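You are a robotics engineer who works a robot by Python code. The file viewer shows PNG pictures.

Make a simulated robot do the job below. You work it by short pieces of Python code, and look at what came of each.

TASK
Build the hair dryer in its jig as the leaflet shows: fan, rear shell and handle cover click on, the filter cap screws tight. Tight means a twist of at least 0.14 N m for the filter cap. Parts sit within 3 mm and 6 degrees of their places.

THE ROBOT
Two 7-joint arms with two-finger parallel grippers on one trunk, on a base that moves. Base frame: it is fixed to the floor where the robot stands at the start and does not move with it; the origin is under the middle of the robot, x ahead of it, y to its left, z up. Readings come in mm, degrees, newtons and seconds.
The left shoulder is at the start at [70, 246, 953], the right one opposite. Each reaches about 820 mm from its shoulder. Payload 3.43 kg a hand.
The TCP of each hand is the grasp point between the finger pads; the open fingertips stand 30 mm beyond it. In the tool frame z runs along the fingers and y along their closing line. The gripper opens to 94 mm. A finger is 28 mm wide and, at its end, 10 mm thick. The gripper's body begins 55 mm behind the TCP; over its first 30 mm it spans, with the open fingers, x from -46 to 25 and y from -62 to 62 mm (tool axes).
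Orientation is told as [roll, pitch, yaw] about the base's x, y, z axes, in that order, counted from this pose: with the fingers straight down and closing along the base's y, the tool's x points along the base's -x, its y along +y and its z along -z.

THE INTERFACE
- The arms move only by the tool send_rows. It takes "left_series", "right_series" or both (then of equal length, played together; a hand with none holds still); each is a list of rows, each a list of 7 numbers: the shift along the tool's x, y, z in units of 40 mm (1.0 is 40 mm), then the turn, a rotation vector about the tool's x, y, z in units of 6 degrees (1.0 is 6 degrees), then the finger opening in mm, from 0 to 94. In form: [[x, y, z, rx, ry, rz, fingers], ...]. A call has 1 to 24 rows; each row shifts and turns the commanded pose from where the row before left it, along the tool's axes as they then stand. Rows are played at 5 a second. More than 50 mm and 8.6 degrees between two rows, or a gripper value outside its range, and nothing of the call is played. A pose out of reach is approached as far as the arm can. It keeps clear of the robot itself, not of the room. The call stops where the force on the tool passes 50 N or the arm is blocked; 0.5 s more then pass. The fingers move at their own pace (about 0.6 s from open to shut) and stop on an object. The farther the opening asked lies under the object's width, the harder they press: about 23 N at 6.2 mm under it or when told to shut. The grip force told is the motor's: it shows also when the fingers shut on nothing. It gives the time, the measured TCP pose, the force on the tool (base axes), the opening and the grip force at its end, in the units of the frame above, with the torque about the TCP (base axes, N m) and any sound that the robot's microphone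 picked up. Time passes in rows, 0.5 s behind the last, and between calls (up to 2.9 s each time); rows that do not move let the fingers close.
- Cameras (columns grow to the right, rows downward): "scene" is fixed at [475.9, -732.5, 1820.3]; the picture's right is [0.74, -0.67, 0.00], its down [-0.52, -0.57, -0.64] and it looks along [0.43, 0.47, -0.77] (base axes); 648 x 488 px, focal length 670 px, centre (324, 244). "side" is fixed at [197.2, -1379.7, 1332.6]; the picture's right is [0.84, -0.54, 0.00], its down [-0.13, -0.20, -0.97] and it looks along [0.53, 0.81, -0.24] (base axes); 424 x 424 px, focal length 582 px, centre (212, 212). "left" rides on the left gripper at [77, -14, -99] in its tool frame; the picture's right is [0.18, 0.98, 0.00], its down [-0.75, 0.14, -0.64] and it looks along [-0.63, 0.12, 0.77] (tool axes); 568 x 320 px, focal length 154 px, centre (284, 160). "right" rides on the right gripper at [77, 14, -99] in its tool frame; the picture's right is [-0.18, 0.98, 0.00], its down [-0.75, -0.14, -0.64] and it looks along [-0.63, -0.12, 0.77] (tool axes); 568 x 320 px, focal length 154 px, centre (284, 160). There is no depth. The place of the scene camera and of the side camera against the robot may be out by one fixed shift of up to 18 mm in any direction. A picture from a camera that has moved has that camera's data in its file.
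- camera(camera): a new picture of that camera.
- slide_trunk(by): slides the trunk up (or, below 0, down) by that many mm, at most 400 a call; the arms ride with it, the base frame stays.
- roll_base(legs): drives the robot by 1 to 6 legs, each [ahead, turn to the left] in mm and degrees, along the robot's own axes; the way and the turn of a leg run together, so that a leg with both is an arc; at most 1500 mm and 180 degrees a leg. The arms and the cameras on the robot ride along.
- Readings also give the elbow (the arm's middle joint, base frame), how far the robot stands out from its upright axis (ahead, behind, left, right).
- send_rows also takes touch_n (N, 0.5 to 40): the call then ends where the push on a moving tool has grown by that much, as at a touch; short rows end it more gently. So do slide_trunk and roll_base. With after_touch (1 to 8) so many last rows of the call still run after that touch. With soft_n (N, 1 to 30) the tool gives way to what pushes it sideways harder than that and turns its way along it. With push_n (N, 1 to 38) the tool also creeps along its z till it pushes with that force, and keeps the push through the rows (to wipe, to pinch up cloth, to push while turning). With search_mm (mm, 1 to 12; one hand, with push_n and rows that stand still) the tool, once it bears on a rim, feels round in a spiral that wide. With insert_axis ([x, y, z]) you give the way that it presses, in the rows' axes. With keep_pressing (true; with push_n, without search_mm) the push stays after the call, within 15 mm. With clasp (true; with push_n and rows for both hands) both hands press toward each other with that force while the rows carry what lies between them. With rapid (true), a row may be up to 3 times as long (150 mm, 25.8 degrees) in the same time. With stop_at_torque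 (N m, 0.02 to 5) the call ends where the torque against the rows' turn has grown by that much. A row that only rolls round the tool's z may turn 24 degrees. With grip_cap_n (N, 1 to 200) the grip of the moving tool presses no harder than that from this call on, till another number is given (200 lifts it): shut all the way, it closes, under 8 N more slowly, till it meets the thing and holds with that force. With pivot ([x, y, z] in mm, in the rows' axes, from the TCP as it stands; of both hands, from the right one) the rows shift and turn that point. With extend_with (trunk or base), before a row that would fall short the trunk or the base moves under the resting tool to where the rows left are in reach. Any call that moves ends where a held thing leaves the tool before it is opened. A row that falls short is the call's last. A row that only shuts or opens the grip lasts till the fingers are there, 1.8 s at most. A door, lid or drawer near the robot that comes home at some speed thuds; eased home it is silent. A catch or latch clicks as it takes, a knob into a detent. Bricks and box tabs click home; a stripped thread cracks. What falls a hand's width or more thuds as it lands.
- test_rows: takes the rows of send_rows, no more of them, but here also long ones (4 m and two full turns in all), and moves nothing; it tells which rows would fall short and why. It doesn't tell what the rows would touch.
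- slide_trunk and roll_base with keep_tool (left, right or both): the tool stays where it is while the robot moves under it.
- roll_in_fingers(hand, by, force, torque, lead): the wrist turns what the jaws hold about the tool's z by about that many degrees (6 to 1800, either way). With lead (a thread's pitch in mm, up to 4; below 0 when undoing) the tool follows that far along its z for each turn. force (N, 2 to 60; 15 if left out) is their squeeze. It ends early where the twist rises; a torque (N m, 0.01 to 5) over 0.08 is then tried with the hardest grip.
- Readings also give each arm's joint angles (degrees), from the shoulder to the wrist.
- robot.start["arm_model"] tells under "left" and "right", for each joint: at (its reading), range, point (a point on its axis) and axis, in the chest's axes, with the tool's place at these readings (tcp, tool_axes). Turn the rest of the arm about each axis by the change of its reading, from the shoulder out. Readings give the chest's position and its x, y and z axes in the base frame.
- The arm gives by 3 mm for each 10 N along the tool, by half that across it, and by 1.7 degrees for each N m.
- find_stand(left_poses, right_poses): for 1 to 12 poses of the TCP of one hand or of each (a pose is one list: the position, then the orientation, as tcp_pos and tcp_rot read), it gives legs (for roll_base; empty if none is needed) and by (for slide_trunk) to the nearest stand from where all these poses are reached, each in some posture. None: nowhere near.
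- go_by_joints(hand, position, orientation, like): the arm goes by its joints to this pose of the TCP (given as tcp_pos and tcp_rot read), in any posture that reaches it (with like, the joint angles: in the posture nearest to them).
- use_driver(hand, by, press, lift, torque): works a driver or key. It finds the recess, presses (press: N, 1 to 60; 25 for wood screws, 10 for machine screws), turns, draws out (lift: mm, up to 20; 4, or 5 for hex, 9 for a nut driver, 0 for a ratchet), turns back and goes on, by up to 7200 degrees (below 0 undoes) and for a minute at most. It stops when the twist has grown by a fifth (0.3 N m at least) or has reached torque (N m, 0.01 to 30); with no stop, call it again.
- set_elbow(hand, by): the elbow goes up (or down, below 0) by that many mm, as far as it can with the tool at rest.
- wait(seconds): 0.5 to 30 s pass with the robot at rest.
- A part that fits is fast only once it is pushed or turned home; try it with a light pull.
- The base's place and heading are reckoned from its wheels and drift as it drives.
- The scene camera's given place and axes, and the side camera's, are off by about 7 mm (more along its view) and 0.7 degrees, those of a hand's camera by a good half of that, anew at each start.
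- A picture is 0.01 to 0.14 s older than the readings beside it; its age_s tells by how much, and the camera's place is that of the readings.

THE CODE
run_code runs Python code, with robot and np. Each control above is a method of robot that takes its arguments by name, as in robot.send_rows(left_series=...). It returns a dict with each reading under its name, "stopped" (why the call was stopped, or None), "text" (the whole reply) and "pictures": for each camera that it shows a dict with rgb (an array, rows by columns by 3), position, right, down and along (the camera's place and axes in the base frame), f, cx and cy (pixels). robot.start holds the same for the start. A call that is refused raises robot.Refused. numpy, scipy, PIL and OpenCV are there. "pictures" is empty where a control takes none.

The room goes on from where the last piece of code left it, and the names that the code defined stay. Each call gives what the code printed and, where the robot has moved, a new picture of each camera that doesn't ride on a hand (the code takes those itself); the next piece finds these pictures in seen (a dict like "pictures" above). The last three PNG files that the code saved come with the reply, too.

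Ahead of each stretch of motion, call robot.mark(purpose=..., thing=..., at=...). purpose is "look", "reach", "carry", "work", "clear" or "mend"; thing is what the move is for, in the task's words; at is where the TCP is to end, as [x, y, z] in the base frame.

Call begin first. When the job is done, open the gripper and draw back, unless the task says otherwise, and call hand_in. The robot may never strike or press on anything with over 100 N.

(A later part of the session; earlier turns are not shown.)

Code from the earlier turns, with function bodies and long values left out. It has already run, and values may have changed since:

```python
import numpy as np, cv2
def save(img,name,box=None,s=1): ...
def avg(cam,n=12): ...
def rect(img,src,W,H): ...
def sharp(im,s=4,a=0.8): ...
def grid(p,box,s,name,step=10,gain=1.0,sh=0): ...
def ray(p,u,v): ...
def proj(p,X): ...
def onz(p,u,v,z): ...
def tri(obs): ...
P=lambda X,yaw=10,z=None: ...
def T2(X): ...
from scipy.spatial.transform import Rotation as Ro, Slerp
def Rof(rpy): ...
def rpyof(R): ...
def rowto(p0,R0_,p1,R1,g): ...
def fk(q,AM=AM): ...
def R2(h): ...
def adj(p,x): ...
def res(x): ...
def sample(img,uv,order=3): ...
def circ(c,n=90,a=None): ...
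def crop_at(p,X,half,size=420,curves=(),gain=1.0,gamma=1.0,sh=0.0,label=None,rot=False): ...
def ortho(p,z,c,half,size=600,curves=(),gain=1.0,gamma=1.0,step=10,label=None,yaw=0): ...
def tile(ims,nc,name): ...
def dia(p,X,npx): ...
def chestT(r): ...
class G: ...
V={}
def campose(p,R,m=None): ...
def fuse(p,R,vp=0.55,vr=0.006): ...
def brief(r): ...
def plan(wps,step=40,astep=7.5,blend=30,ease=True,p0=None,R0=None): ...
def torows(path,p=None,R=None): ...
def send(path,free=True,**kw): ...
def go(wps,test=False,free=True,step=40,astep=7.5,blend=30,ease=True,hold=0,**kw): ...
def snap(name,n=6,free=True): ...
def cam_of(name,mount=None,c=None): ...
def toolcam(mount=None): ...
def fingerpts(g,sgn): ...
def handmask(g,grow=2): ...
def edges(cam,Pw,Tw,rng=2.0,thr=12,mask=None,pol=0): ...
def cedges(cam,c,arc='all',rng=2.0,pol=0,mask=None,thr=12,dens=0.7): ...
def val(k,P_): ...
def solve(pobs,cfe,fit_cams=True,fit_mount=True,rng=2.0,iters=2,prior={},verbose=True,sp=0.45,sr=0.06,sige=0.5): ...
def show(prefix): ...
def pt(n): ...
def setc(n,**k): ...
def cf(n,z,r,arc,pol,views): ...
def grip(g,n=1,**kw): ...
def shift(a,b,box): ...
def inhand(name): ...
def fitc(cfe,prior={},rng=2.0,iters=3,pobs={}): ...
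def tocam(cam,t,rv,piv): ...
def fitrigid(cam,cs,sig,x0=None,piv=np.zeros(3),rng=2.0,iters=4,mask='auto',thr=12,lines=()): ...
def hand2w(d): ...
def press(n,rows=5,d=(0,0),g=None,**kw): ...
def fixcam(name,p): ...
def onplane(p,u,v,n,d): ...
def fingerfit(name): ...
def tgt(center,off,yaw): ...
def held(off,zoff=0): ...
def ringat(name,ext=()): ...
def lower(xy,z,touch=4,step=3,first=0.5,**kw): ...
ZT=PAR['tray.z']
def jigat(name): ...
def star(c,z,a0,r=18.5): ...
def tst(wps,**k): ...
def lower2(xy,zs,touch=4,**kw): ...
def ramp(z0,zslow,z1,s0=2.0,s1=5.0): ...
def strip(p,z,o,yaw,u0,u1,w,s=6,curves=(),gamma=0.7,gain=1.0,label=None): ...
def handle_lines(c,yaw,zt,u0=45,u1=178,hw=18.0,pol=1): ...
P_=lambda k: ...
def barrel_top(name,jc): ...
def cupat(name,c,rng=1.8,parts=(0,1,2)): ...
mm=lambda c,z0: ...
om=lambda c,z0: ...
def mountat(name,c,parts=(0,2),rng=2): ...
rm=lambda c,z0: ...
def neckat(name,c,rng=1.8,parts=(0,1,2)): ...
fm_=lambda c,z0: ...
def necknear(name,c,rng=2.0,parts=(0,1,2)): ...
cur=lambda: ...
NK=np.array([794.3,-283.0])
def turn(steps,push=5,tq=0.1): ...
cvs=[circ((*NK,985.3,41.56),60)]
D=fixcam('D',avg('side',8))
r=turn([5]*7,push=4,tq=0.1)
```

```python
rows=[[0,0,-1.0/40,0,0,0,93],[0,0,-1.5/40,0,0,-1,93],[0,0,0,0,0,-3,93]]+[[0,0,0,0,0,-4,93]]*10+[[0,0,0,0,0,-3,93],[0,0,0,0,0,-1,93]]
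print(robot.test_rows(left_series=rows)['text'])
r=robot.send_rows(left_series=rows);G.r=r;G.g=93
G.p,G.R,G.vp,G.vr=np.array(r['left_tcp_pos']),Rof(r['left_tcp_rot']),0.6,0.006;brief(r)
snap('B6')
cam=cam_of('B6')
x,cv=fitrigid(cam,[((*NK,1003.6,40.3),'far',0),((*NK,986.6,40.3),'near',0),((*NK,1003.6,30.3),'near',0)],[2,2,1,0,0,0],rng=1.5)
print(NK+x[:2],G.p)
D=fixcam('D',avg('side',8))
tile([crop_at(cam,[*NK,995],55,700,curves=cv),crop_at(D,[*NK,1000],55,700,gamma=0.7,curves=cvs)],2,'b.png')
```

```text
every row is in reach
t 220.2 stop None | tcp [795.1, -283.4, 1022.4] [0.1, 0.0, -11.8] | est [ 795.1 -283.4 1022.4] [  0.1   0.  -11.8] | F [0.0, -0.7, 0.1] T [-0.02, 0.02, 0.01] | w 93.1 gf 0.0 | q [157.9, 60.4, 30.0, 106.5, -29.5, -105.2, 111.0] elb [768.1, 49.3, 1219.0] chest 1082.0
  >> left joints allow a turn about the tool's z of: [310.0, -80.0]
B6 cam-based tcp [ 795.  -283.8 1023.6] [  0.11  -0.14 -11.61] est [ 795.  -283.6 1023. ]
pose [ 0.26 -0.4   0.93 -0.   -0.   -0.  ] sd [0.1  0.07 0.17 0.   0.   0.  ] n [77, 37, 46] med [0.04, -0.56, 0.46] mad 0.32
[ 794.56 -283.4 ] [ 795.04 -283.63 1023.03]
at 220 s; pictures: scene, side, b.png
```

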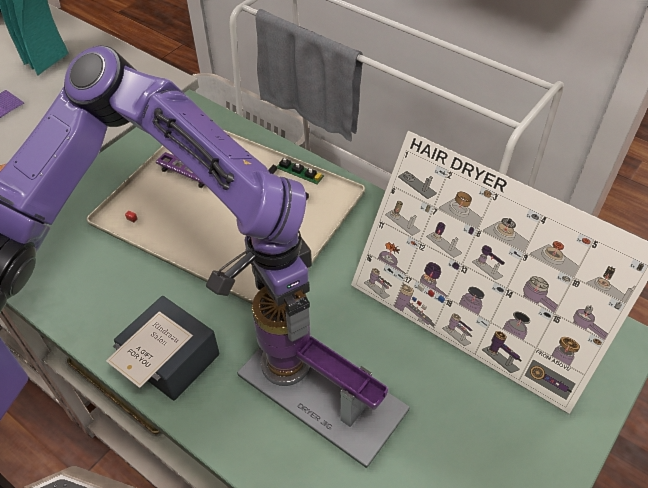

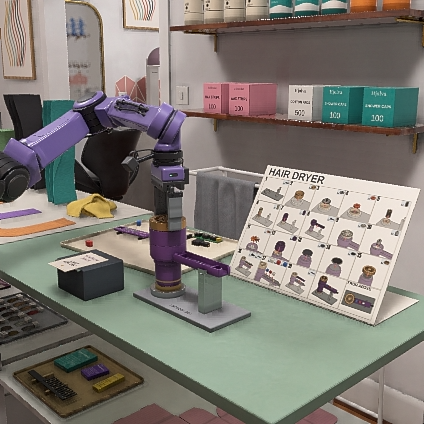

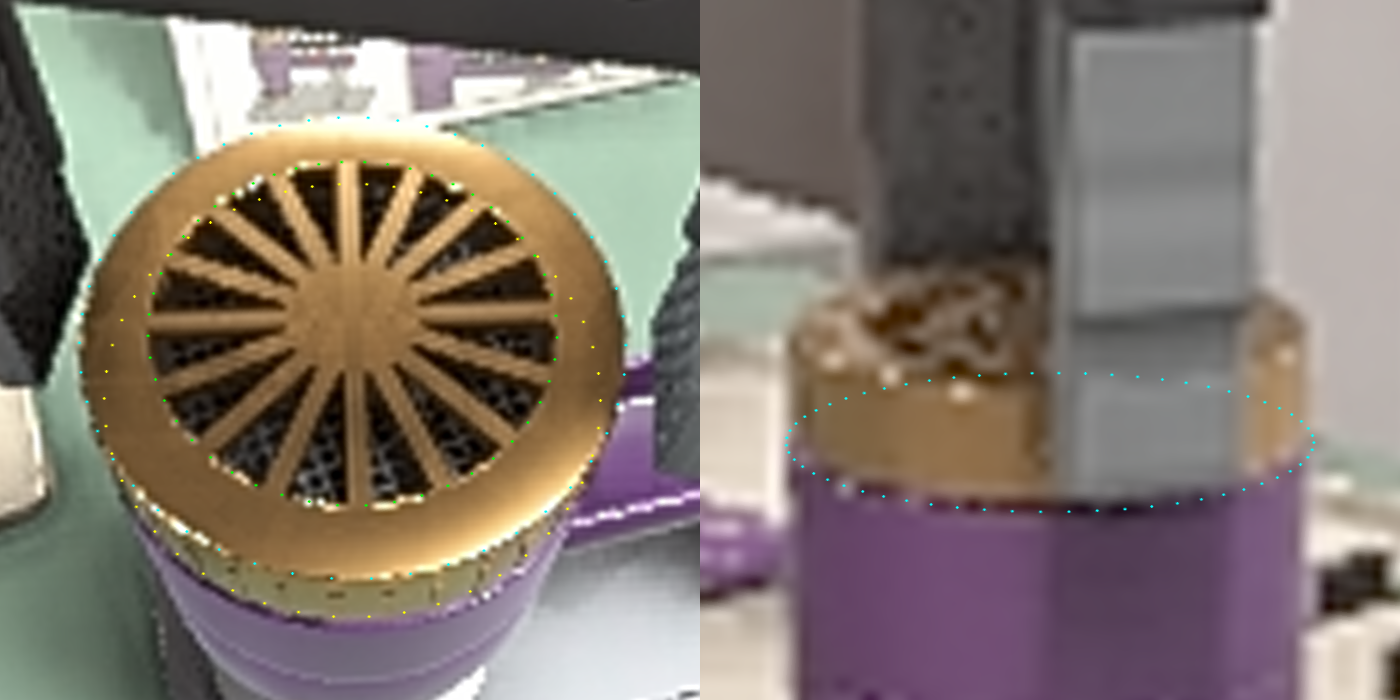

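```python
send([(np.r_[NK+x[:2],1022.6],G.R.copy(),0)],free=False)
grip(0,free=False) if G.r['left_finger_force']<15 else None
r=turn([3]+[6]*23,push=3,tq=0.1)
print([l for l in r['text'].split('\n') if 'sound' in l or 'heard' in l])
snap('B7',free=False)
D=fixcam('D',avg('side',8))
tile([crop_at(cam_of('B7'),[*NK,995],55,700),crop_at(D,[*NK,1000],55,700,gamma=0.7,curves=cvs)],2,'b.png')
```

```text
t 221.1 stop None | tcp [793.1, -282.1, 1022.4] [0.0, -0.3, -11.9] | est [ 794.6 -283.4 1022.6] [  0.1   -0.07 -11.71] | F [-0.8, 0.0, 0.6] T [0.0, -0.03, 0.04] | w 78.8 gf 23.0 | q [158.3, 60.6, 29.8, 106.9, -29.7, -105.2, 111.1] elb [764.6, 51.4, 1217.4] chest 1082.0
  >> left joints allow a turn about the tool's z of: [310.0, -80.0]
t 225.8 stop stopped in row 21 (left hand): the torque grew by the amount asked; the commanded pose is now the measured one | tcp [793.1, -283.2, 1021.5] [0.4, -0.2, -126.5] | est [ 793.1 -283.2 1021.5] [   0.4   -0.2 -126.5] | F [-0.4, 0.1, -0.2] T [-0.02, -0.06, -0.15] | w 78.8 gf 23.2 | q [145.5, 68.0, 46.9, 107.1, -31.8, -115.0, 4.7] elb [781.7, 52.1, 1176.3] chest 1082.0
  >> left joints allow a turn about the tool's z of: [190.0, -250.0]
  >> stopped in row 21 (left hand): the torque grew by the amount asked; the commanded pose is now the measured one
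[]
B7 cam-based tcp [ 793.7 -283.1 1022.6] [   0.36   -0.01 -126.34] est [ 793.1 -283.2 1021.5]
at 226 s; pictures: scene, side, b.png
```

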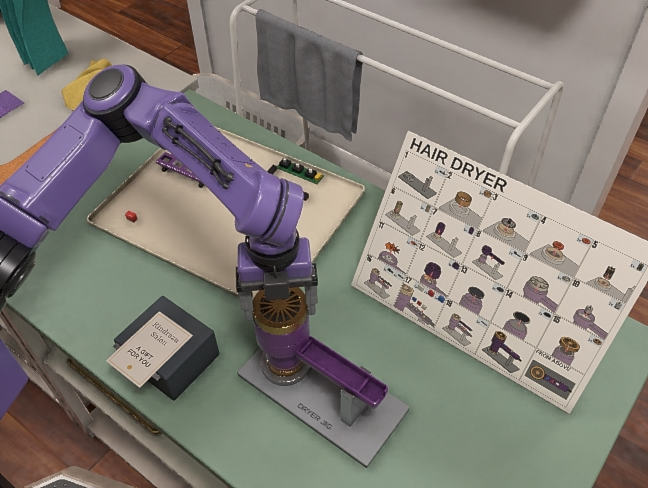

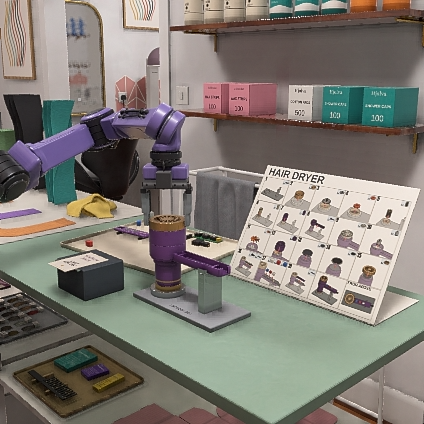

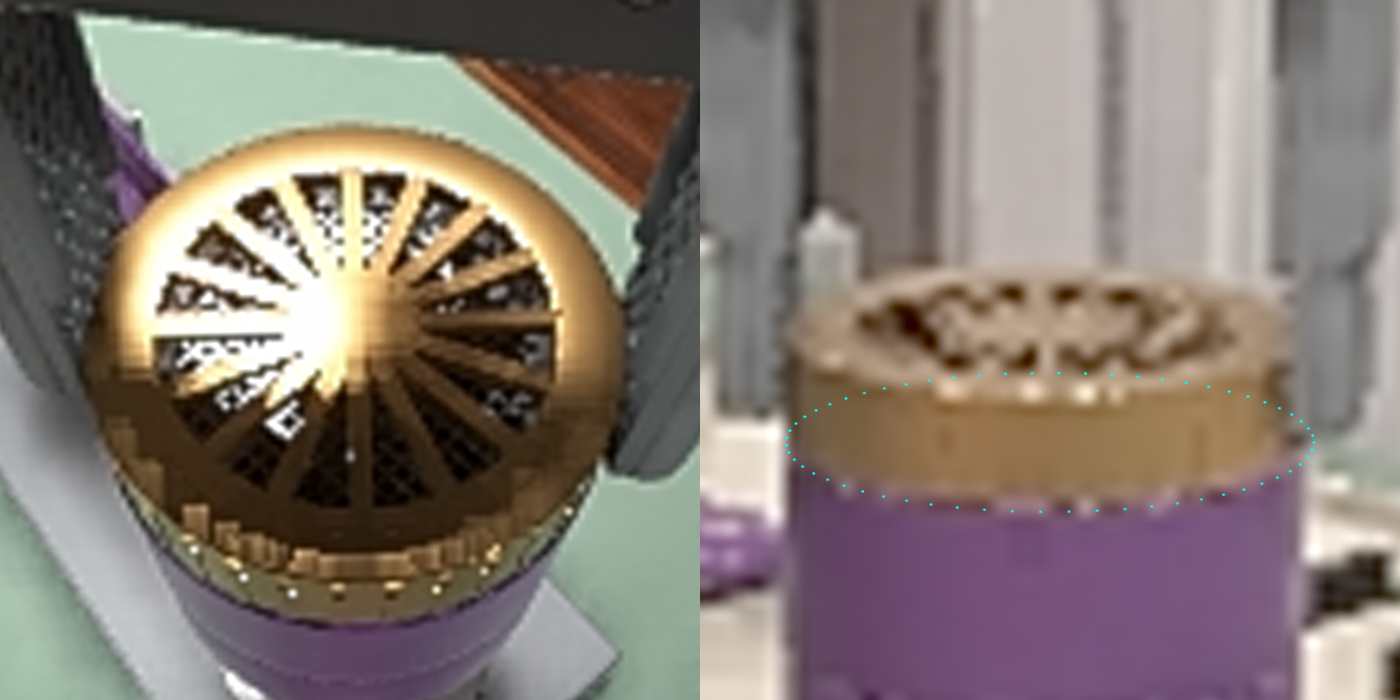

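```python
for k in range(8):
    r=turn([0.8,0.7],push=0,tq=0.45)
    tz=r['left_torque'][2]
    if tz>0.21 or r['stopped']: break
print(r['text'])
```

```text
t 226.7 stop None | tcp [794.7, -281.5, 1022.9] [0.4, -0.1, -127.3] | est [ 794.7 -281.5 1022.9] [   0.4   -0.1 -127.3] | F [-0.2, 0.2, 0.5] T [0.03, 0.02, 0.15] | w 78.8 gf 22.9 | q [145.4, 68.0, 47.0, 107.1, -31.8, -115.1, 3.7] elb [782.6, 52.3, 1177.6] chest 1082.0
  >> left joints allow a turn about the tool's z of: [190.0, -250.0]
t 227.2 stop None | tcp [795.0, -281.5, 1022.9] [0.3, -0.1, -128.7] | est [ 795.  -281.5 1022.9] [   0.3   -0.1 -128.7] | F [-0.2, 0.4, 1.2] T [0.02, 0.0, 0.16] | w 78.9 gf 22.4 | q [145.2, 68.0, 47.1, 107.0, -31.8, -115.2, 2.5] elb [782.6, 52.3, 1177.6] chest 1082.0
  >> left joints allow a turn about the tool's z of: [190.0, -200.0]
t 228.0 stop None | tcp [795.1, -281.3, 1022.8] [0.4, -0.1, -130.3] | est [ 795.1 -281.3 1022.8] [   0.4   -0.1 -130.3] | F [0.0, 0.4, 0.3] T [-0.03, 0.0, 0.17] | w 78.8 gf 22.9 | q [145.1, 68.2, 47.4, 107.0, -31.9, -115.3, 0.9] elb [782.6, 52.5, 1180.3] chest 1082.0
  >> left joints allow a turn about the tool's z of: [180.0, -200.0]
t 228.9 stop None | tcp [795.0, -281.1, 1022.8] [0.4, 0.0, -131.9] | est [ 795.  -281.1 1022.8] [   0.4    0.  -131.9] | F [1.2, -0.6, 0.3] T [-0.04, -0.04, 0.2] | w 78.8 gf 23.0 | q [145.1, 68.4, 47.5, 107.2, -31.9, -115.5, -0.4] elb [782.1, 52.1, 1179.1] chest 1082.0
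  >> left joints allow a turn about the tool's z of: [180.0, -200.0]
t 229.5 stop None | tcp [794.9, -281.3, 1022.8] [0.3, 0.1, -133.2] | est [ 794.9 -281.3 1022.8] [   0.3    0.1 -133.2] | F [1.0, 0.7, 0.4] T [0.03, -0.05, 0.23] | w 78.9 gf 23.0 | q [144.8, 68.1, 47.7, 107.1, -31.9, -115.5, -1.8] elb [784.8, 53.7, 1173.6] chest 1082.0
  >> left joints allow a turn about the tool's z of: [180.0, -260.0]
time: 229.5
left_tcp_pos: [794.9, -281.3, 1022.8]
left_tcp_rot: [0.3, 0.1, -133.2]
left_contact_force: [1.0, 0.7, 0.4]
left_torque: [0.03, -0.05, 0.23]
left_gripper_width: 78.9
left_finger_force: 23.0
left_joint angles: [144.8, 68.1, 47.7, 107.1, -31.9, -115.5, -1.8]
left_elbow: [784.8, 53.7, 1173.6]
right_tcp_pos: [308.3, -412.5, 1340.5]
right_tcp_rot: [0.1, -0.1, -60.5]
right_contact_force: [0.0, 0.4, -0.4]
right_torque: [-0.01, 0.01, -0.02]
right_gripper_width: 94.0
right_finger_force: 0.1
right_joint angles: [169.6, 23.4, 59.1, 75.3, 48.7, -161.9, 120.5]
right_elbow: [35.1, -341.8, 1351.4]
left joints allow a turn about the tool's z of: [180.0, -260.0]
trunk travel left (down, up): [-663.0, 177.0]
robot x, y, heading: [257.9, -56.7, -60.4]
stands out: [514.0, 272.0, 582.0, 418.0]
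chest position: [263.0, -57.0, 1082.0]
chest axes: [[0.4909, -0.8712, 0.0001], [0.8712, 0.4909, -0.0004], [0.0003, 0.0002, 1.0]]
at 229 s; pictures: scene, side
```

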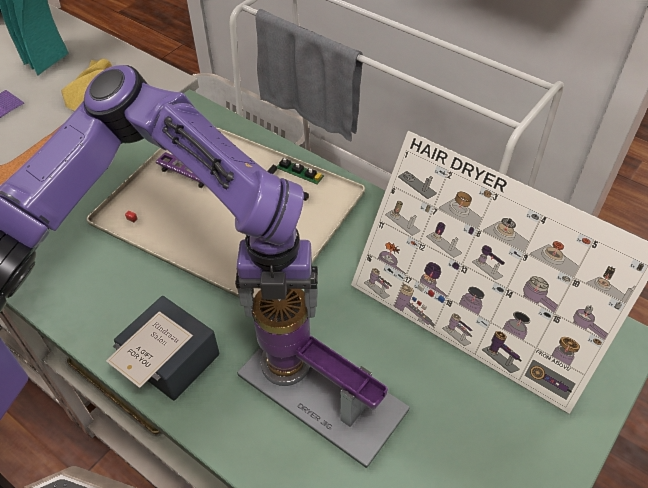

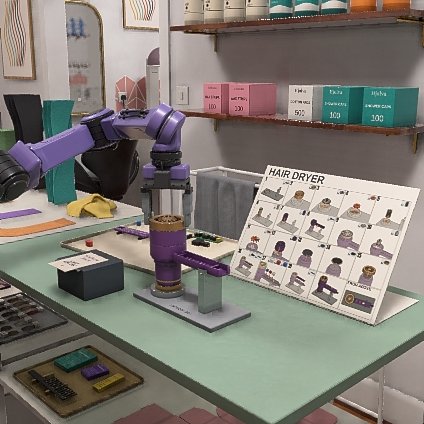

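```python
BD=np.array([1102,50.])
ims=[strip(cam_of(n),836,[1085,35],-71,-90,70,60,s=5,label=n,gamma=0.8) for n in ['k1','k2','a3','a4','y1','y2']]
tile(ims,2,'a.png')
for n in ['k1','k2','a3','a4','y1','y2','x3','B1','g1','g2','e1','i1','i2']: print(n,cam_of(n)['position'].round(0))
tile([crop_at(cam_of(n),[1102,50,833],65,600,gamma=0.7,label=n) for n in ['k1','k2','a3','a4','y1','i1']],3,'b.png')
```

```text
k1 [1030.  -32. 1049.]
k2 [1028.  -34. 1008.]
a3 [ 919.    4. 1038.]
a4 [923.   8. 969.]
y1 [875. -57. 985.]
y2 [875. -56. 966.]
x3 [ 723. -247. 1132.]
B1 [ 832. -353. 1143.]
g1 [ 891.   92. 1035.]
g2 [891.  90. 996.]
e1 [748. 202. 988.]
i1 [ 696.  229. 1044.]
i2 [ 695.  227. 1008.]
at 229 s; pictures: a.png, b.png
```

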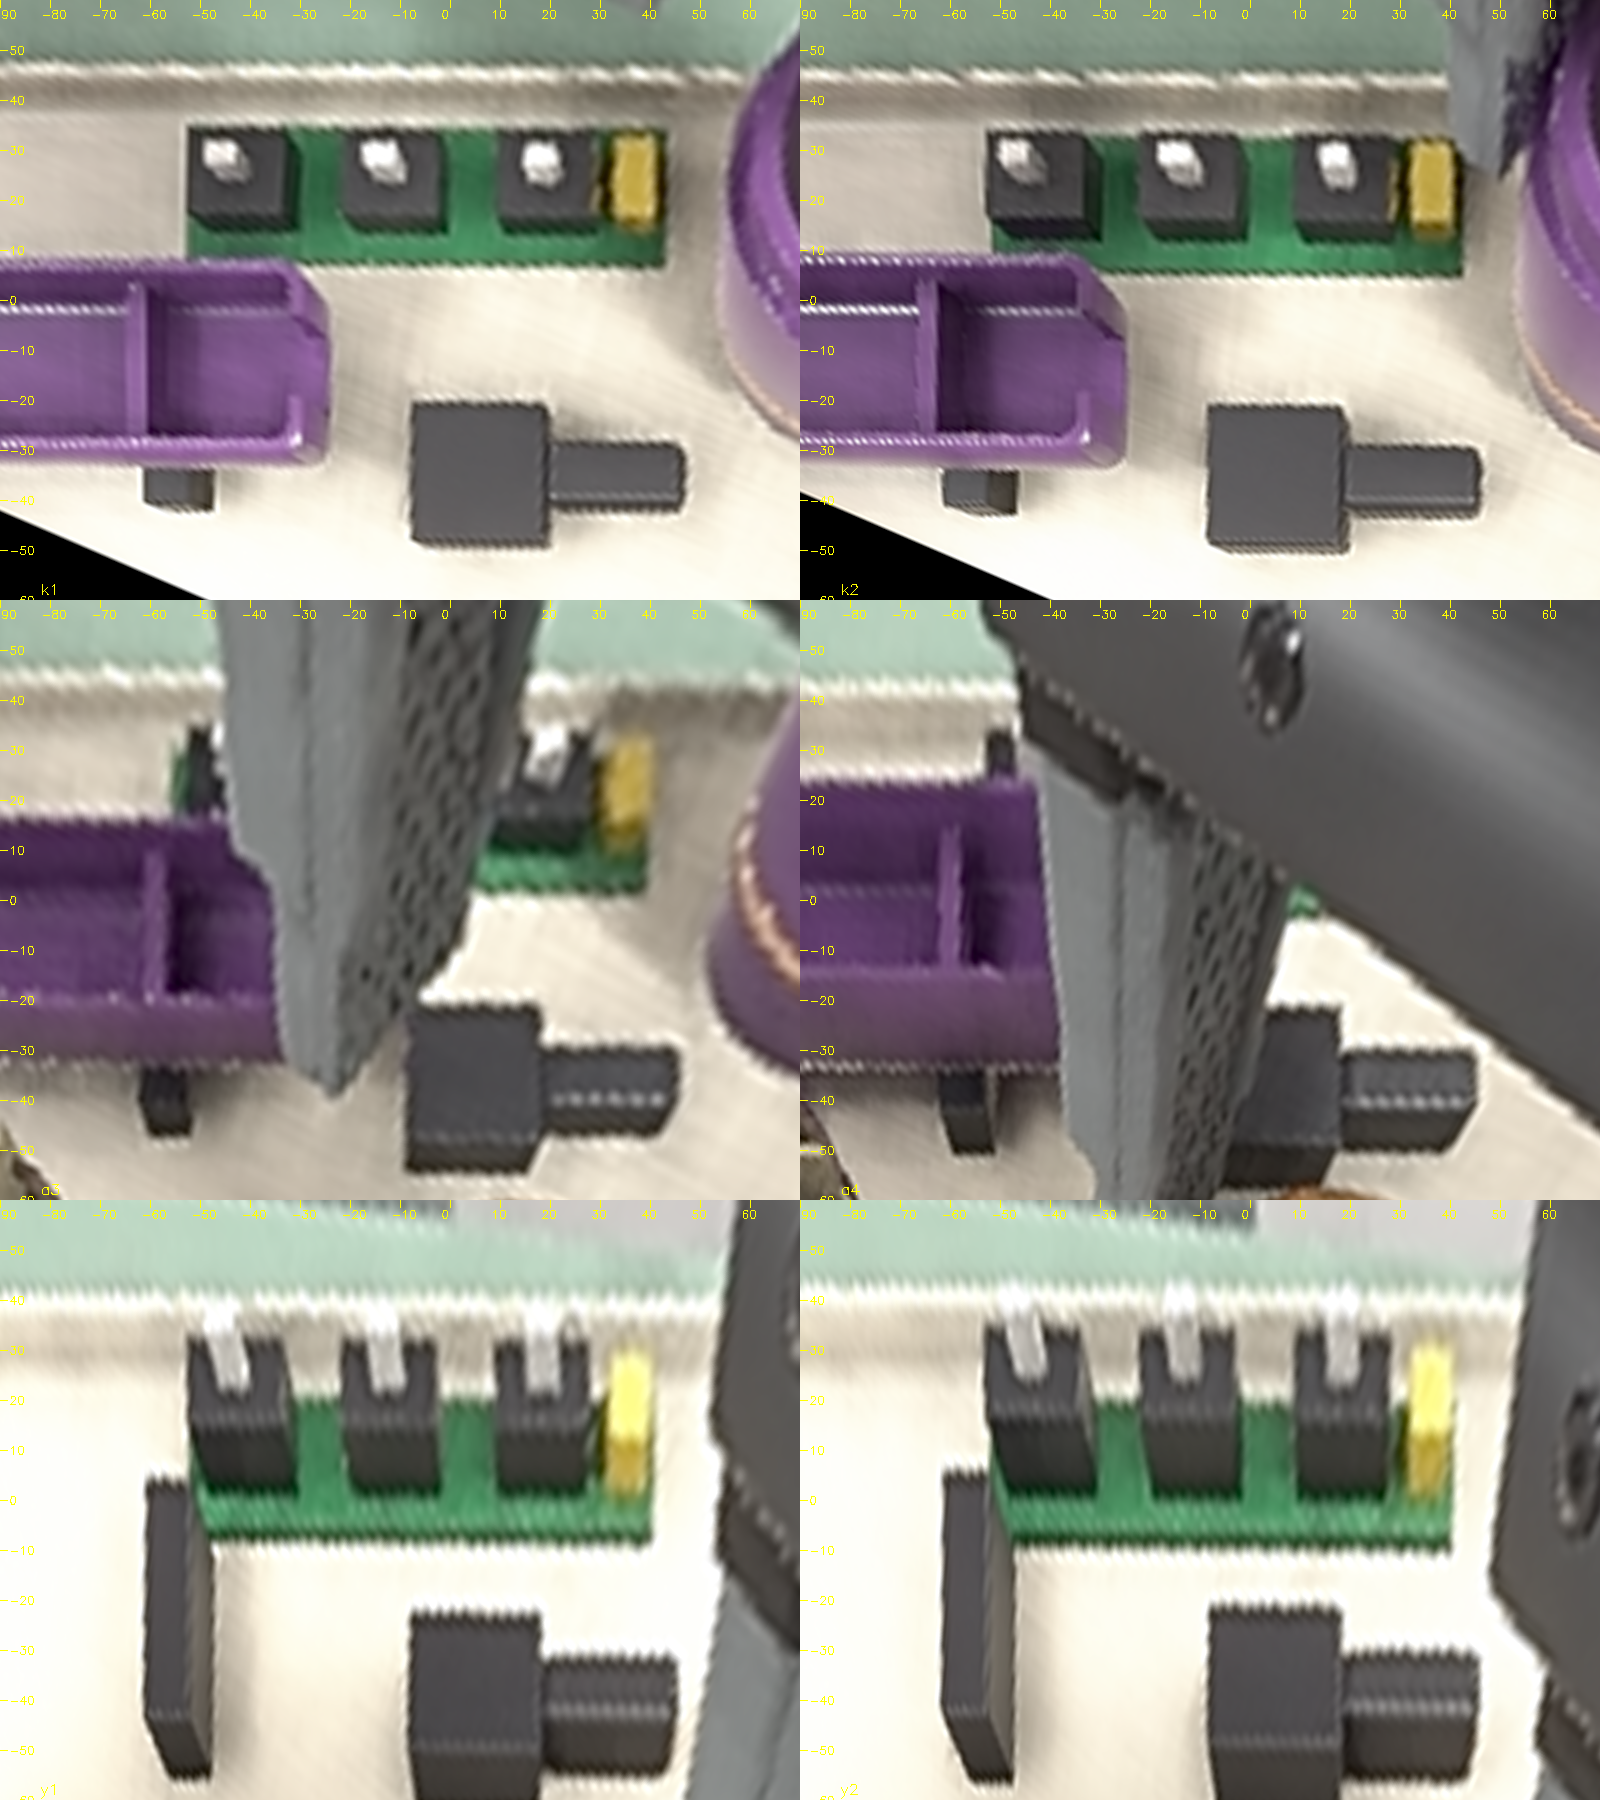

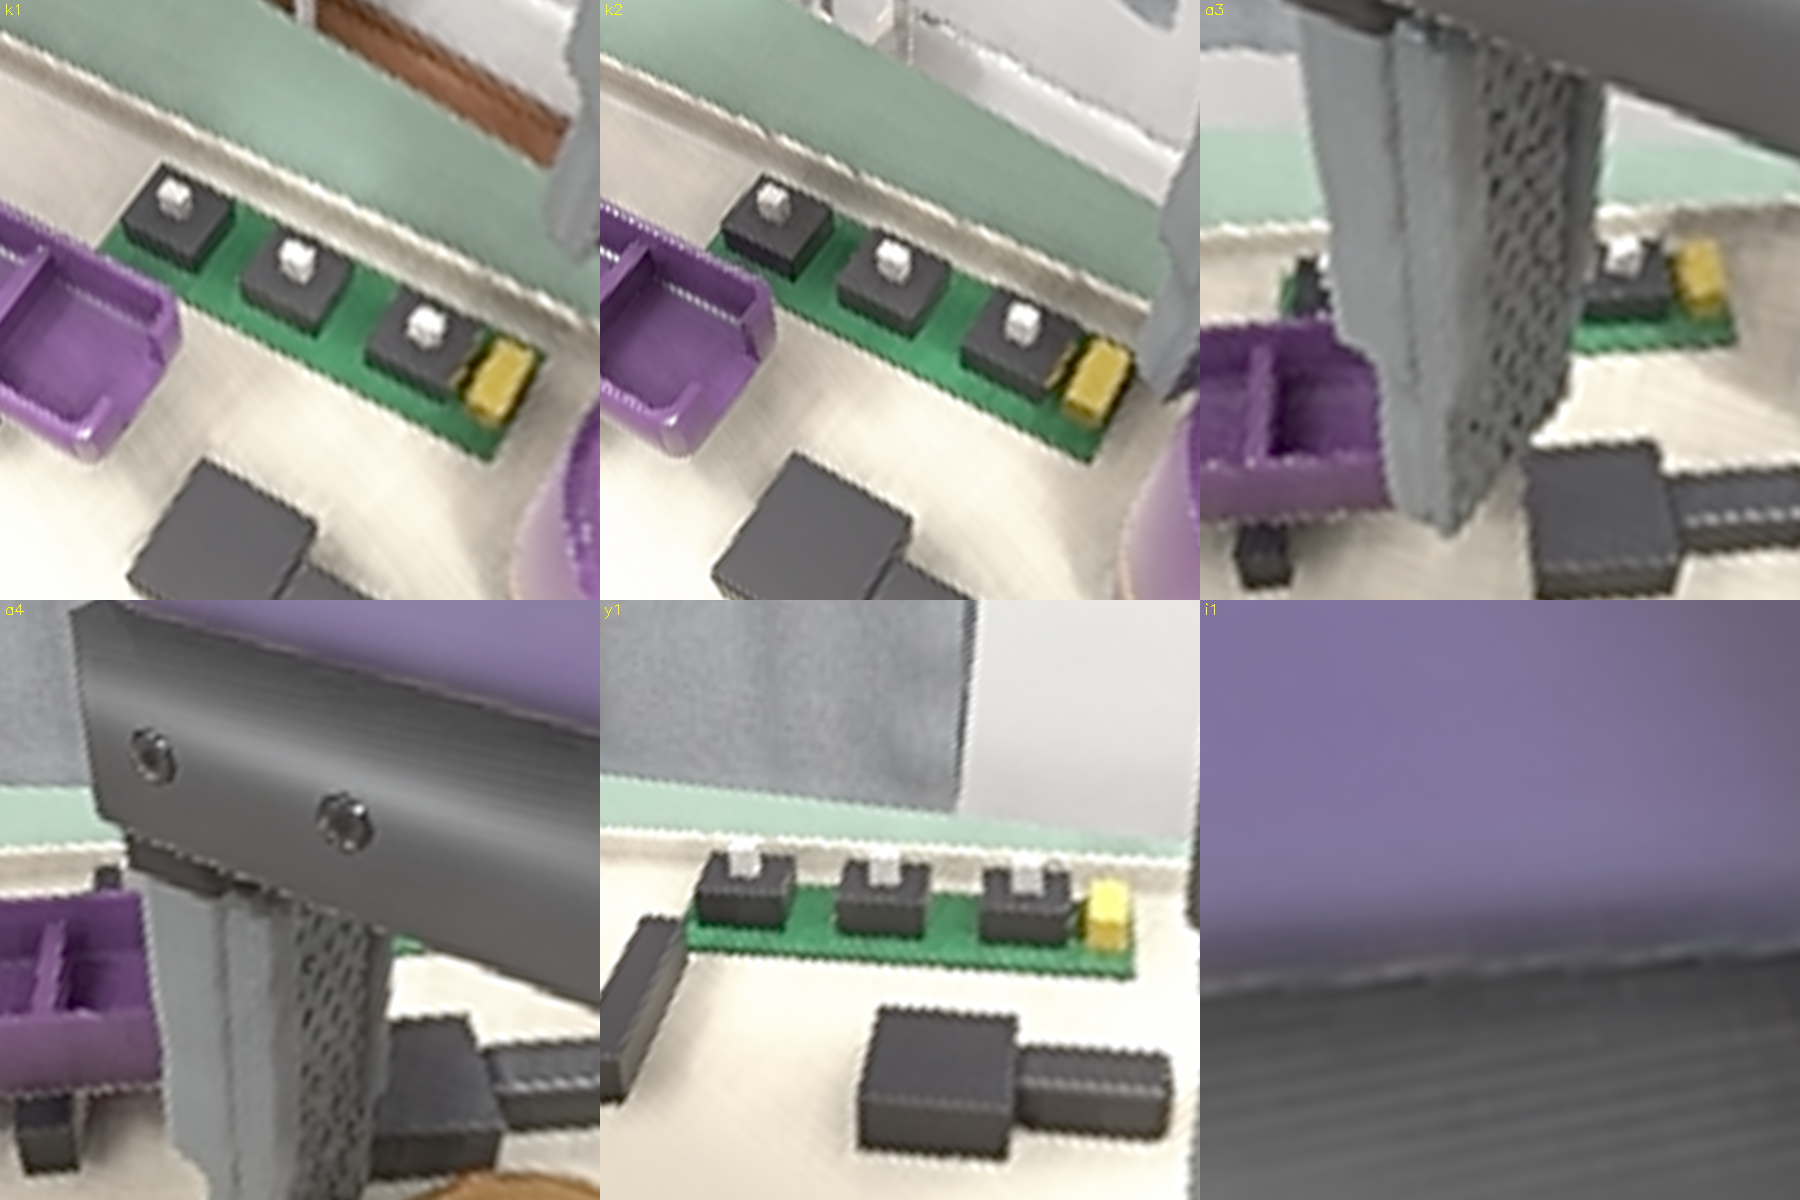

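```python
def bx(u0,u1,w0,w1,z0,z1): return np.array([[u0,w0,z0],[u1,w1,z1]],float)
def frame(P,k):
    R=Ro.from_euler('ZYX',[P[k+'yaw'],P.get(k+'pit',0),P.get(k+'rol',0)],degrees=True).as_matrix(); return np.array([P[k+'x'],P[k+'y'],P[k+'z']]),R
EDG=[(a,s1,s2) for a in range(3) for s1 in(0,1) for s2 in(0,1)]
def epts(b,e,t):
    a,s1,s2=e;o=[i for i in range(3) if i!=a];Q=np.zeros((len(t),3));Q[:,a]=b[0,a]+(b[1,a]-b[0,a])*t;Q[:,o[0]]=b[s1,o[0]];Q[:,o[1]]=b[s2,o[1]]
    n1=np.zeros(3);n1[o[0]]=2*s1-1;n2=np.zeros(3);n2[o[1]]=2*s2-1
    return Q,n1,n2,np.eye(3)[a]
def hidden(Q,c,boxes,eps=0.15):
    d=c-Q;h=np.zeros(len(Q),bool)
    with np.errstate(divide='ignore',invalid='ignore'):
        for b in boxes:
            t0=(b[0]+eps-Q)/d;t1=(b[1]-eps-Q)/d;lo=np.minimum(t0,t1).max(1);hi=np.maximum(t0,t1).min(1);h|=(hi>np.maximum(lo,0))&(lo<1)
    return h
def vis_edges(cam,o,R,boxes,dens=0.8,skip=()):
    c=R.T@(cam['position']-o);out=[]
    for ib,b in enumerate(boxes):
        if ib in skip: continue
        for e in EDG:
            Q,n1,n2,tn=epts(b,e,np.array([0,1.]));uv=proj(cam,Q@R.T+o);L=np.linalg.norm(uv[0]-uv[1])
            if L<2.5: continue
            m=int(np.clip((L-2)*dens,1,60));t=(1+(np.arange(m)+0.5)/m*(L-2))/L;Q,_,_,_=epts(b,e,t);v=c-Q;v/=np.linalg.norm(v,axis=1)[:,None]
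            f1,f2=v@n1,v@n2;ok=((f1>0.02)|(f2>0.02))&~hidden(Q+0.05*(n1+n2),c,boxes,0.0)
            # drop edges on flush joints
            ins=np.zeros(len(Q),bool)
            if ok.any():
                nn=np.cross(tn,v);nn/=np.linalg.norm(nn,axis=1)[:,None];nn*=np.sign(nn@(n1+n2)+1e-9)[:,None]
                out.append((ib,e,t[ok],nn[ok]@R.T,R@tn))
    return out
def boxfit(model,P,k,free,views,rng=1.6,iters=4,thr=12,skip=(),masks={},verbose=True):
    keys=list(free);x=np.array([P[q] for q in keys],float);x0=x.copy();sg=np.array([free[q] for q in keys],float)
    cams={v:(cam_of(v) if isinstance(v,str) else v) for v in views} if all(isinstance(v,str) for v in views) else {i:(cam_of(v) if isinstance(v,str) else v) for i,v in enumerate(views)}
    for it in range(iters):
        Pp=dict(P);Pp.update(zip(keys,x));o,R=frame(Pp,k);boxes=model(Pp);E=[]
        for v,cam in cams.items():
            mk=masks.get(v,handmask(cam['g'],1) if 'g' in cam else None)
            for ib,e,t,nn,tn in vis_edges(cam,o,R,boxes,skip=skip):
                Q=epts(boxes[ib],e,t)[0]@R.T+o
                i,ee,n=edges(cam,Q,(nn,np.tile(tn,(len(Q),1))),rng if it<iters-2 else min(rng,1.0),thr,mk,0)
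                if len(i): E.append((cam,ib,e,t[i],ee,n))
        def f(x):
            Pp=dict(P);Pp.update(zip(keys,x));o,R=frame(Pp,k);boxes=model(Pp)
            return np.r_[np.concatenate([((proj(cam,epts(boxes[ib],e,t)[0]@R.T+o)-ee)*n).sum(1) for cam,ib,e,t,ee,n in E])/0.5,(x-x0)/sg]
        for kk in range(3):
            r_=f(x);J=np.stack([(f(x+1e-4*np.eye(len(x))[i])-r_)/1e-4 for i in range(len(x))],1);w=np.ones(len(r_));w[:-len(x)]=1/(1+(r_[:-len(x)]/(2.5 if it==0 else 1))**2)
            H=J.T@(J*w[:,None]);x=x-np.linalg.solve(H,J.T@(w*r_))
    sd=np.sqrt(np.diag(np.linalg.inv(H)));Pp=dict(P);Pp.update(zip(keys,x))
    if verbose: print({q:(round(float(a),2),round(float(s),2)) for q,a,s in zip(keys,x,sd)},'n',len(r_)-len(x),'mad',round(float(np.median(abs(f(x)[:-len(x)])))*0.5,2))
    return Pp
def boxcurves(model,P,k,cam,skip=(),dens=0.5):
    o,R=frame(P,k);boxes=model(P)
    return [np.vstack([epts(boxes[ib],e,t)[0]@R.T+o for ib,e,t,_,_ in vis_edges(cam,o,R,boxes,dens,skip)])]
def m_board(P):
    B=[bx(P['u0'],P['u1'],-P['W']/2,P['W']/2,0,P['t'])]
    for i in(-1,0,1):
        u=i*P['p'];B.append(bx(u-P['bl']/2,u+P['bl']/2,-P['bw']/2,P['bw']/2,P['t'],P['bh']))
    for i in(-1,0,1):
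        u=i*P['p'];B.append(bx(u-P['s']/2,u+P['s']/2,-P['s']/2,P['s']/2,P['bh'],P['sh']))
    B.append(bx(P['y0'],P['y1'],-P['yw']/2,P['yw']/2,P['t'],P['yh']));return B
c0=np.array([1085,35])+R2(-71)@[-11.5,25]
PB=dict(x=c0[0],y=c0[1],z=ZT,yaw=-71,u0=-41,u1=54,W=28,t=2.5,p=30.5,bl=19,bw=16,bh=12,s=5.5,sh=19,y0=44,y1=52,yw=16,yh=11)
vs=['k1','k2','y1','y2']
PB=boxfit(m_board,PB,'',dict(x=2,y=2,yaw=1,u0=2,u1=2,W=2,t=1,p=1,bl=1.5,bw=1.5,bh=1.5,s=1,sh=2,y0=1.5,y1=1.5,yw=2,yh=2),vs,rng=1.8,iters=5)
tile([crop_at(cam_of(n),[1104,50,833],58,800,gamma=0.7,label=n,curves=boxcurves(m_board,PB,'',cam_of(n))) for n in vs],2,'a.png')
def m_cord(P): return [bx(-P['L']/2,P['L']/2,-P['W']/2,P['W']/2,0,P['H']),bx(P['L']/2,P['L']/2+P['tl'],-P['tw']/2,P['tw']/2,P['t0'],P['t1'])]
c0=np.array([1085,35])+R2(-71)@[5.5,-34.5]
PC=dict(x=c0[0],y=c0[1],z=ZT,yaw=-71,L=27,W=28,H=12.5,tl=27,tw=11,t0=0.5,t1=12)
vs=['k1','k2','y1','y2','a3']
PC=boxfit(m_cord,PC,'',dict(x=2,y=2,yaw=1,L=2,W=2,H=2,tl=2,tw=2,t0=2,t1=2),vs,rng=1.8,iters=5)
tile([crop_at(cam_of(n),[1058,10,830],40,500,gamma=0.7,label=n,curves=boxcurves(m_cord,PC,'',cam_of(n))) for n in vs],3,'b.png')
```

```text
{'x': (1105.4, 0.05), 'y': (55.21, 0.05), 'yaw': (-71.49, 0.07), 'u0': (-42.55, 0.23), 'u1': (54.02, 2.0), 'W': (30.0, 0.1), 't': (0.06, 0.08), 'p': (31.05, 0.06), 'bl': (19.73, 0.1), 'bw': (17.57, 0.12), 'bh': (11.67, 0.09), 's': (5.51, 0.13), 'sh': (19.38, 0.13), 'y0': (44.69, 0.17), 'y1': (53.01, 0.14), 'yw': (15.72, 0.44), 'yh': (9.7, 0.44)} n 1161 mad 0.26
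{'x': (1053.86, 0.05), 'y': (19.14, 0.05), 'yaw': (-71.16, 0.15), 'L': (26.99, 0.1), 'W': (28.62, 0.1), 'H': (11.83, 0.11), 'tl': (28.11, 0.17), 'tw': (12.46, 0.12), 't0': (0.48, 0.19), 't1': (11.36, 0.13)} n 661 mad 0.29
at 229 s; pictures: a.png, b.png
```

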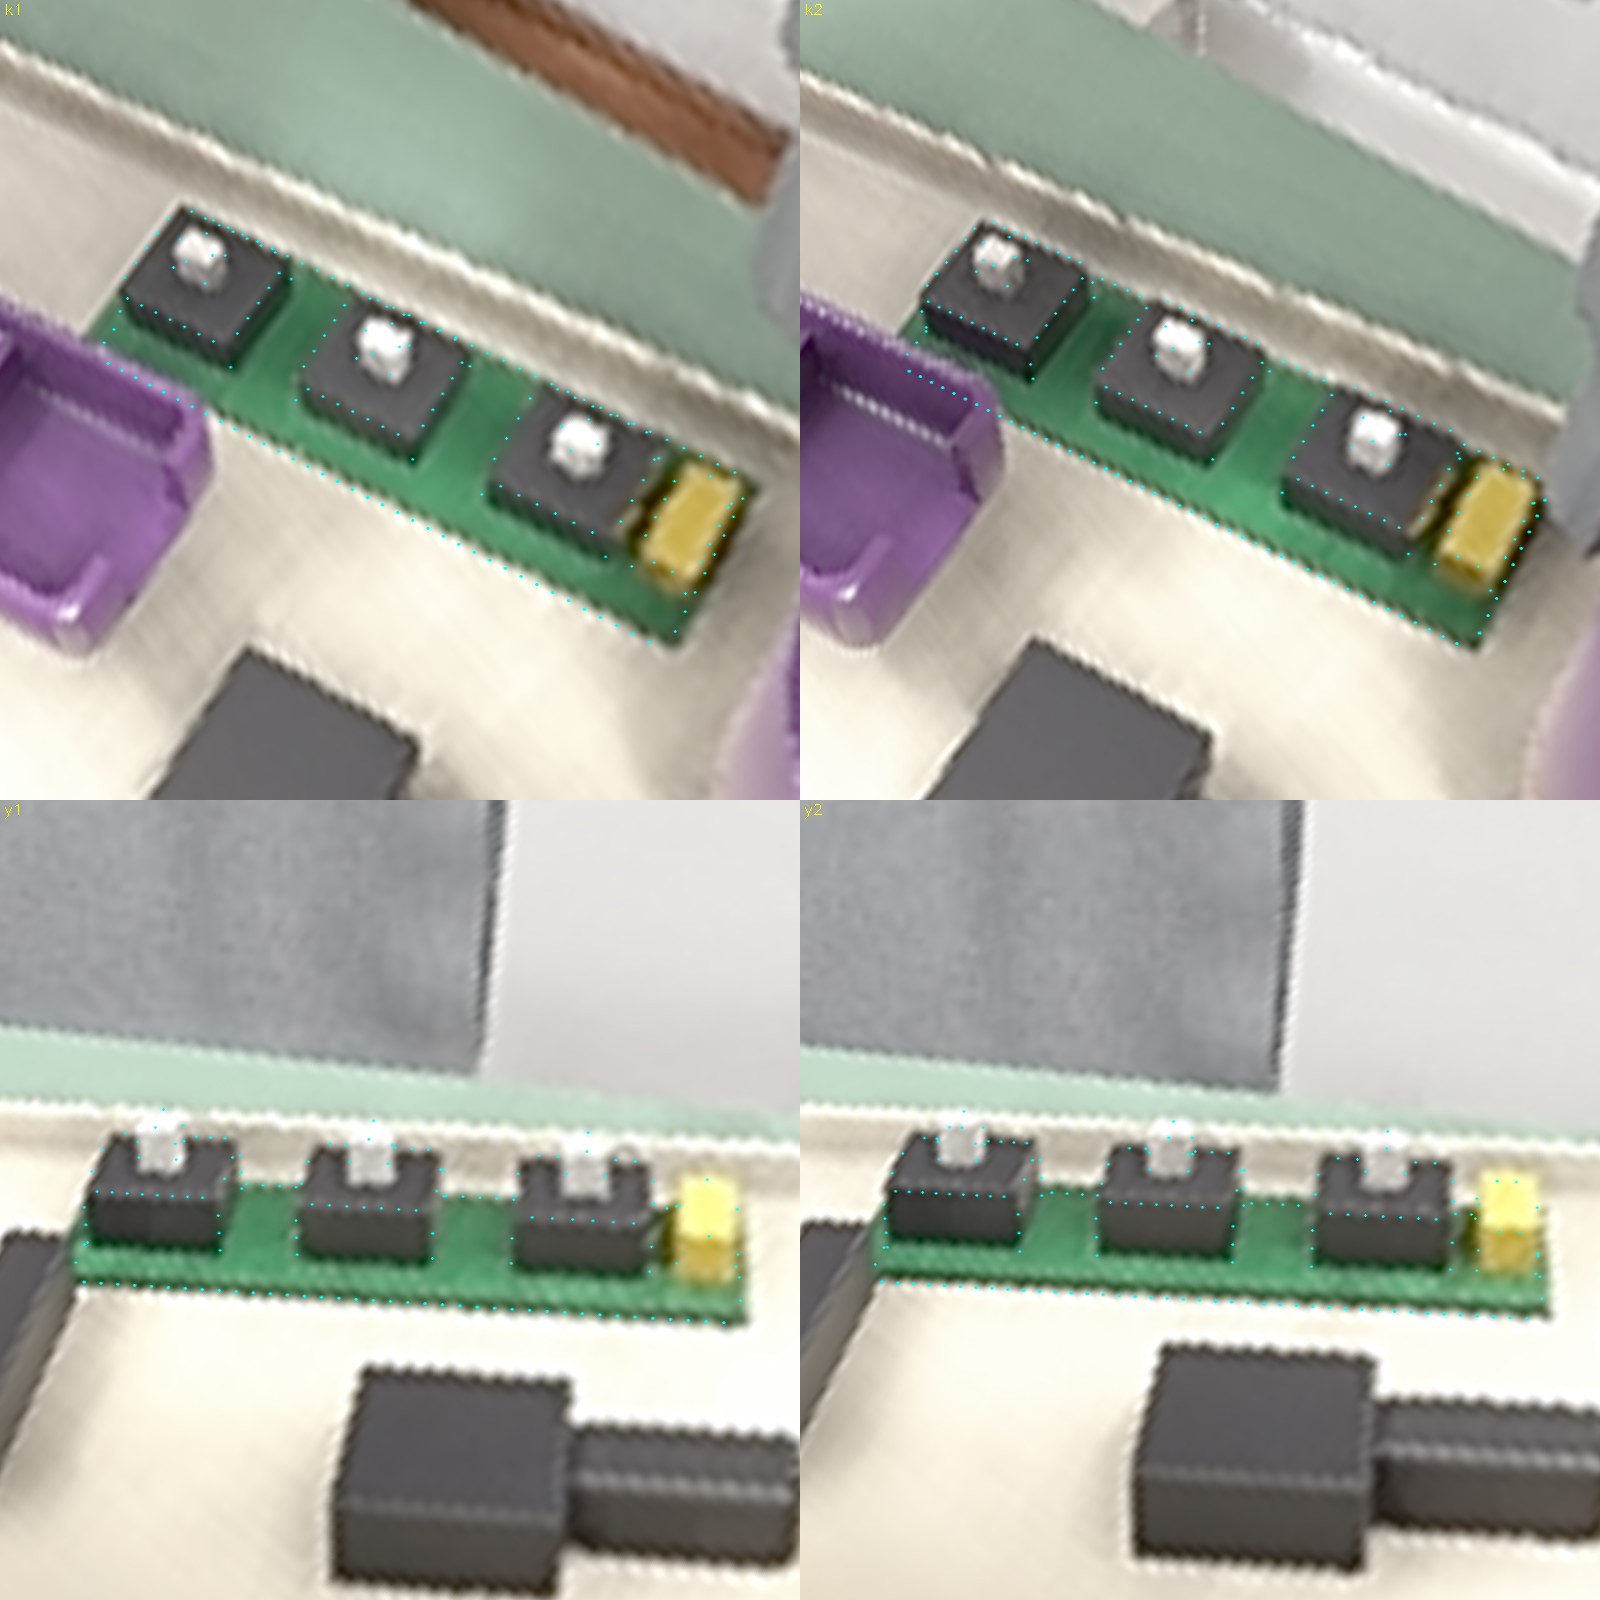

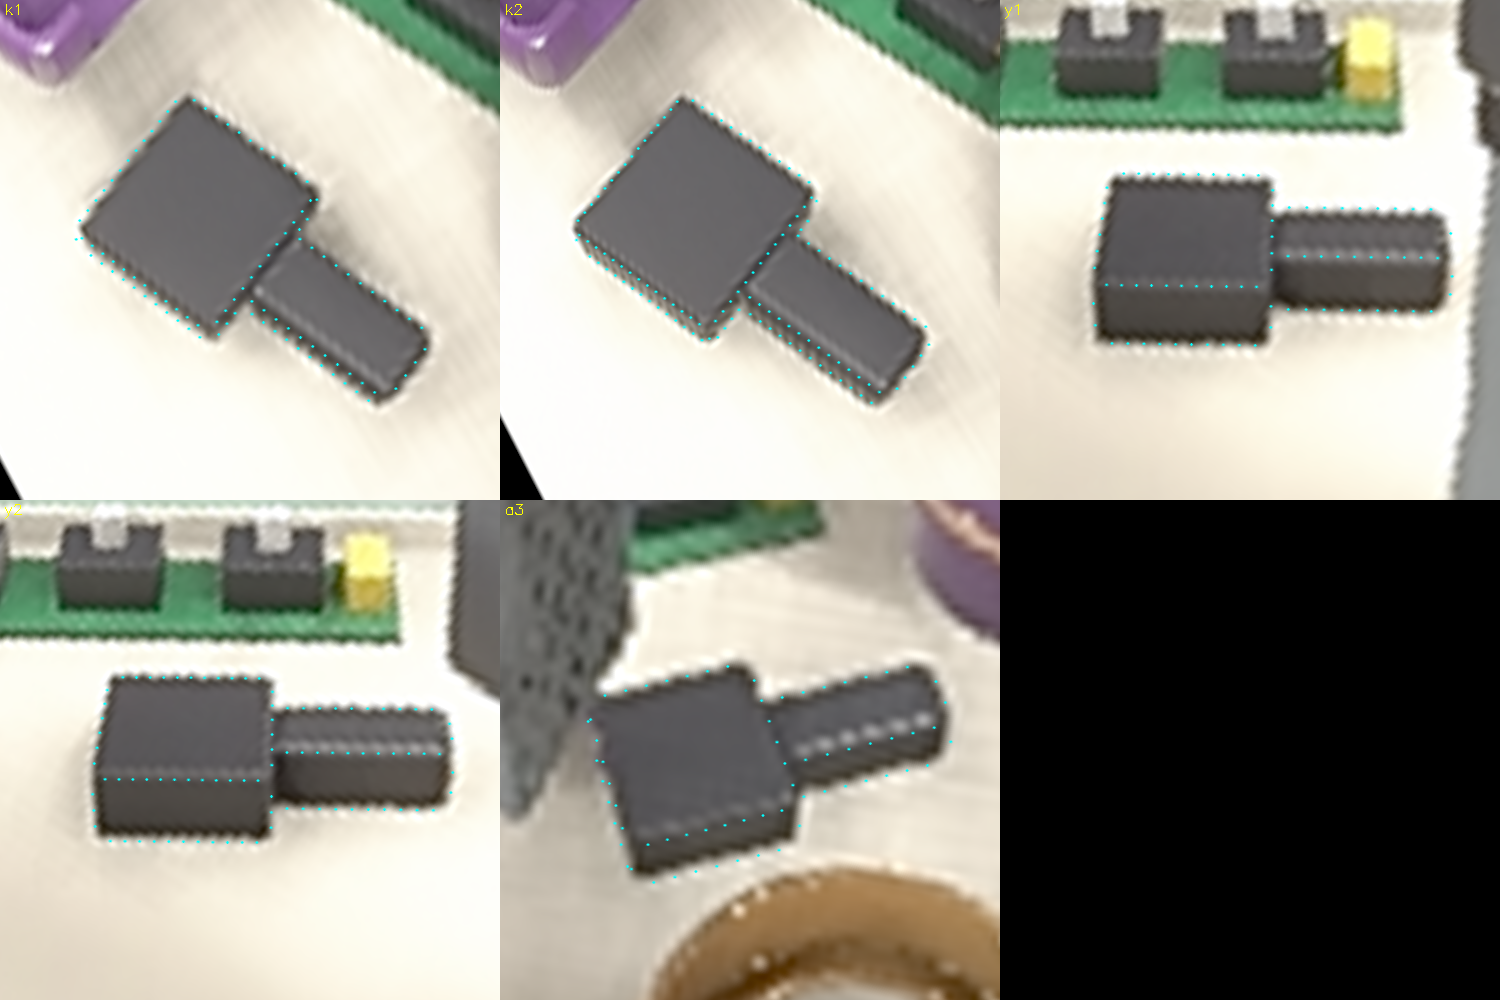

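```python
snap('B8',free=False)
hd=np.r_[R2(-78.7)@[1,0],0]
good=[]
for n in list(V):
    if n.startswith('h') and n[1:] in V or n=='tool': continue
    if list(V).index(n)<list(V).index('n2'): continue
    cam=cam_of(n);Q=np.r_[NK,930]+np.linspace(45,183,15)[:,None]*hd
    if ((Q-cam['position'])@cam['along']).min()<20: continue
    uv=proj(cam,Q);m=handmask(cam['g'],1);ok=[0<=u<568 and 0<=v<320 and not m[int(v),int(u)] for u,v in uv]
    if sum(ok)>4: good.append(n);print(n,''.join('#' if o else '.' for o in ok),cam['position'].round(0))
```

```text
B8 cam-based tcp [ 793.5 -281.9 1021.8] [   0.58    0.06 -133.11] est [ 794.9 -281.3 1022.8]
r1 .....#####..... [ 720. -244. 1111.]
t1 .###########... [ 723. -248. 1123.]
t2 .#########..... [ 723. -246. 1107.]
t3 .########...... [ 722. -247. 1106.]
t4 .#########..... [ 722. -247. 1110.]
t5 .#########..... [ 722. -247. 1109.]
t6 ....######..... [ 724. -248. 1106.]
B1 #######........ [ 832. -353. 1143.]
B2 #######........ [ 833. -353. 1135.]
B3 #######........ [ 832. -353. 1129.]
B5 #######........ [ 811. -363. 1126.]
B6 ###......###### [ 714. -278. 1127.]
at 229 s; pictures: none, as the robot has not moved
```

```python
S=fixcam('S',avg('scene',12))
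tile([strip(cam_of(n),934,NK,-78.7,30,200,28,s=5.2,label=n,gamma=0.7) for n in ['t1','t2','r1','B1','B5','B6','B8','B4']]+[strip(S,934,NK,-78.7,30,200,28,s=5.2,label='S',gamma=0.6)],2,'a.png')
tile([strip(cam_of(n),857,[1085,35],-71,-190,-10,45,s=5,label=n,gamma=0.7) for n in ['k1','k2','a3','m1','m2','g1']],2,'b.png')
```

```text
at 229 s; pictures: a.png, b.png
```

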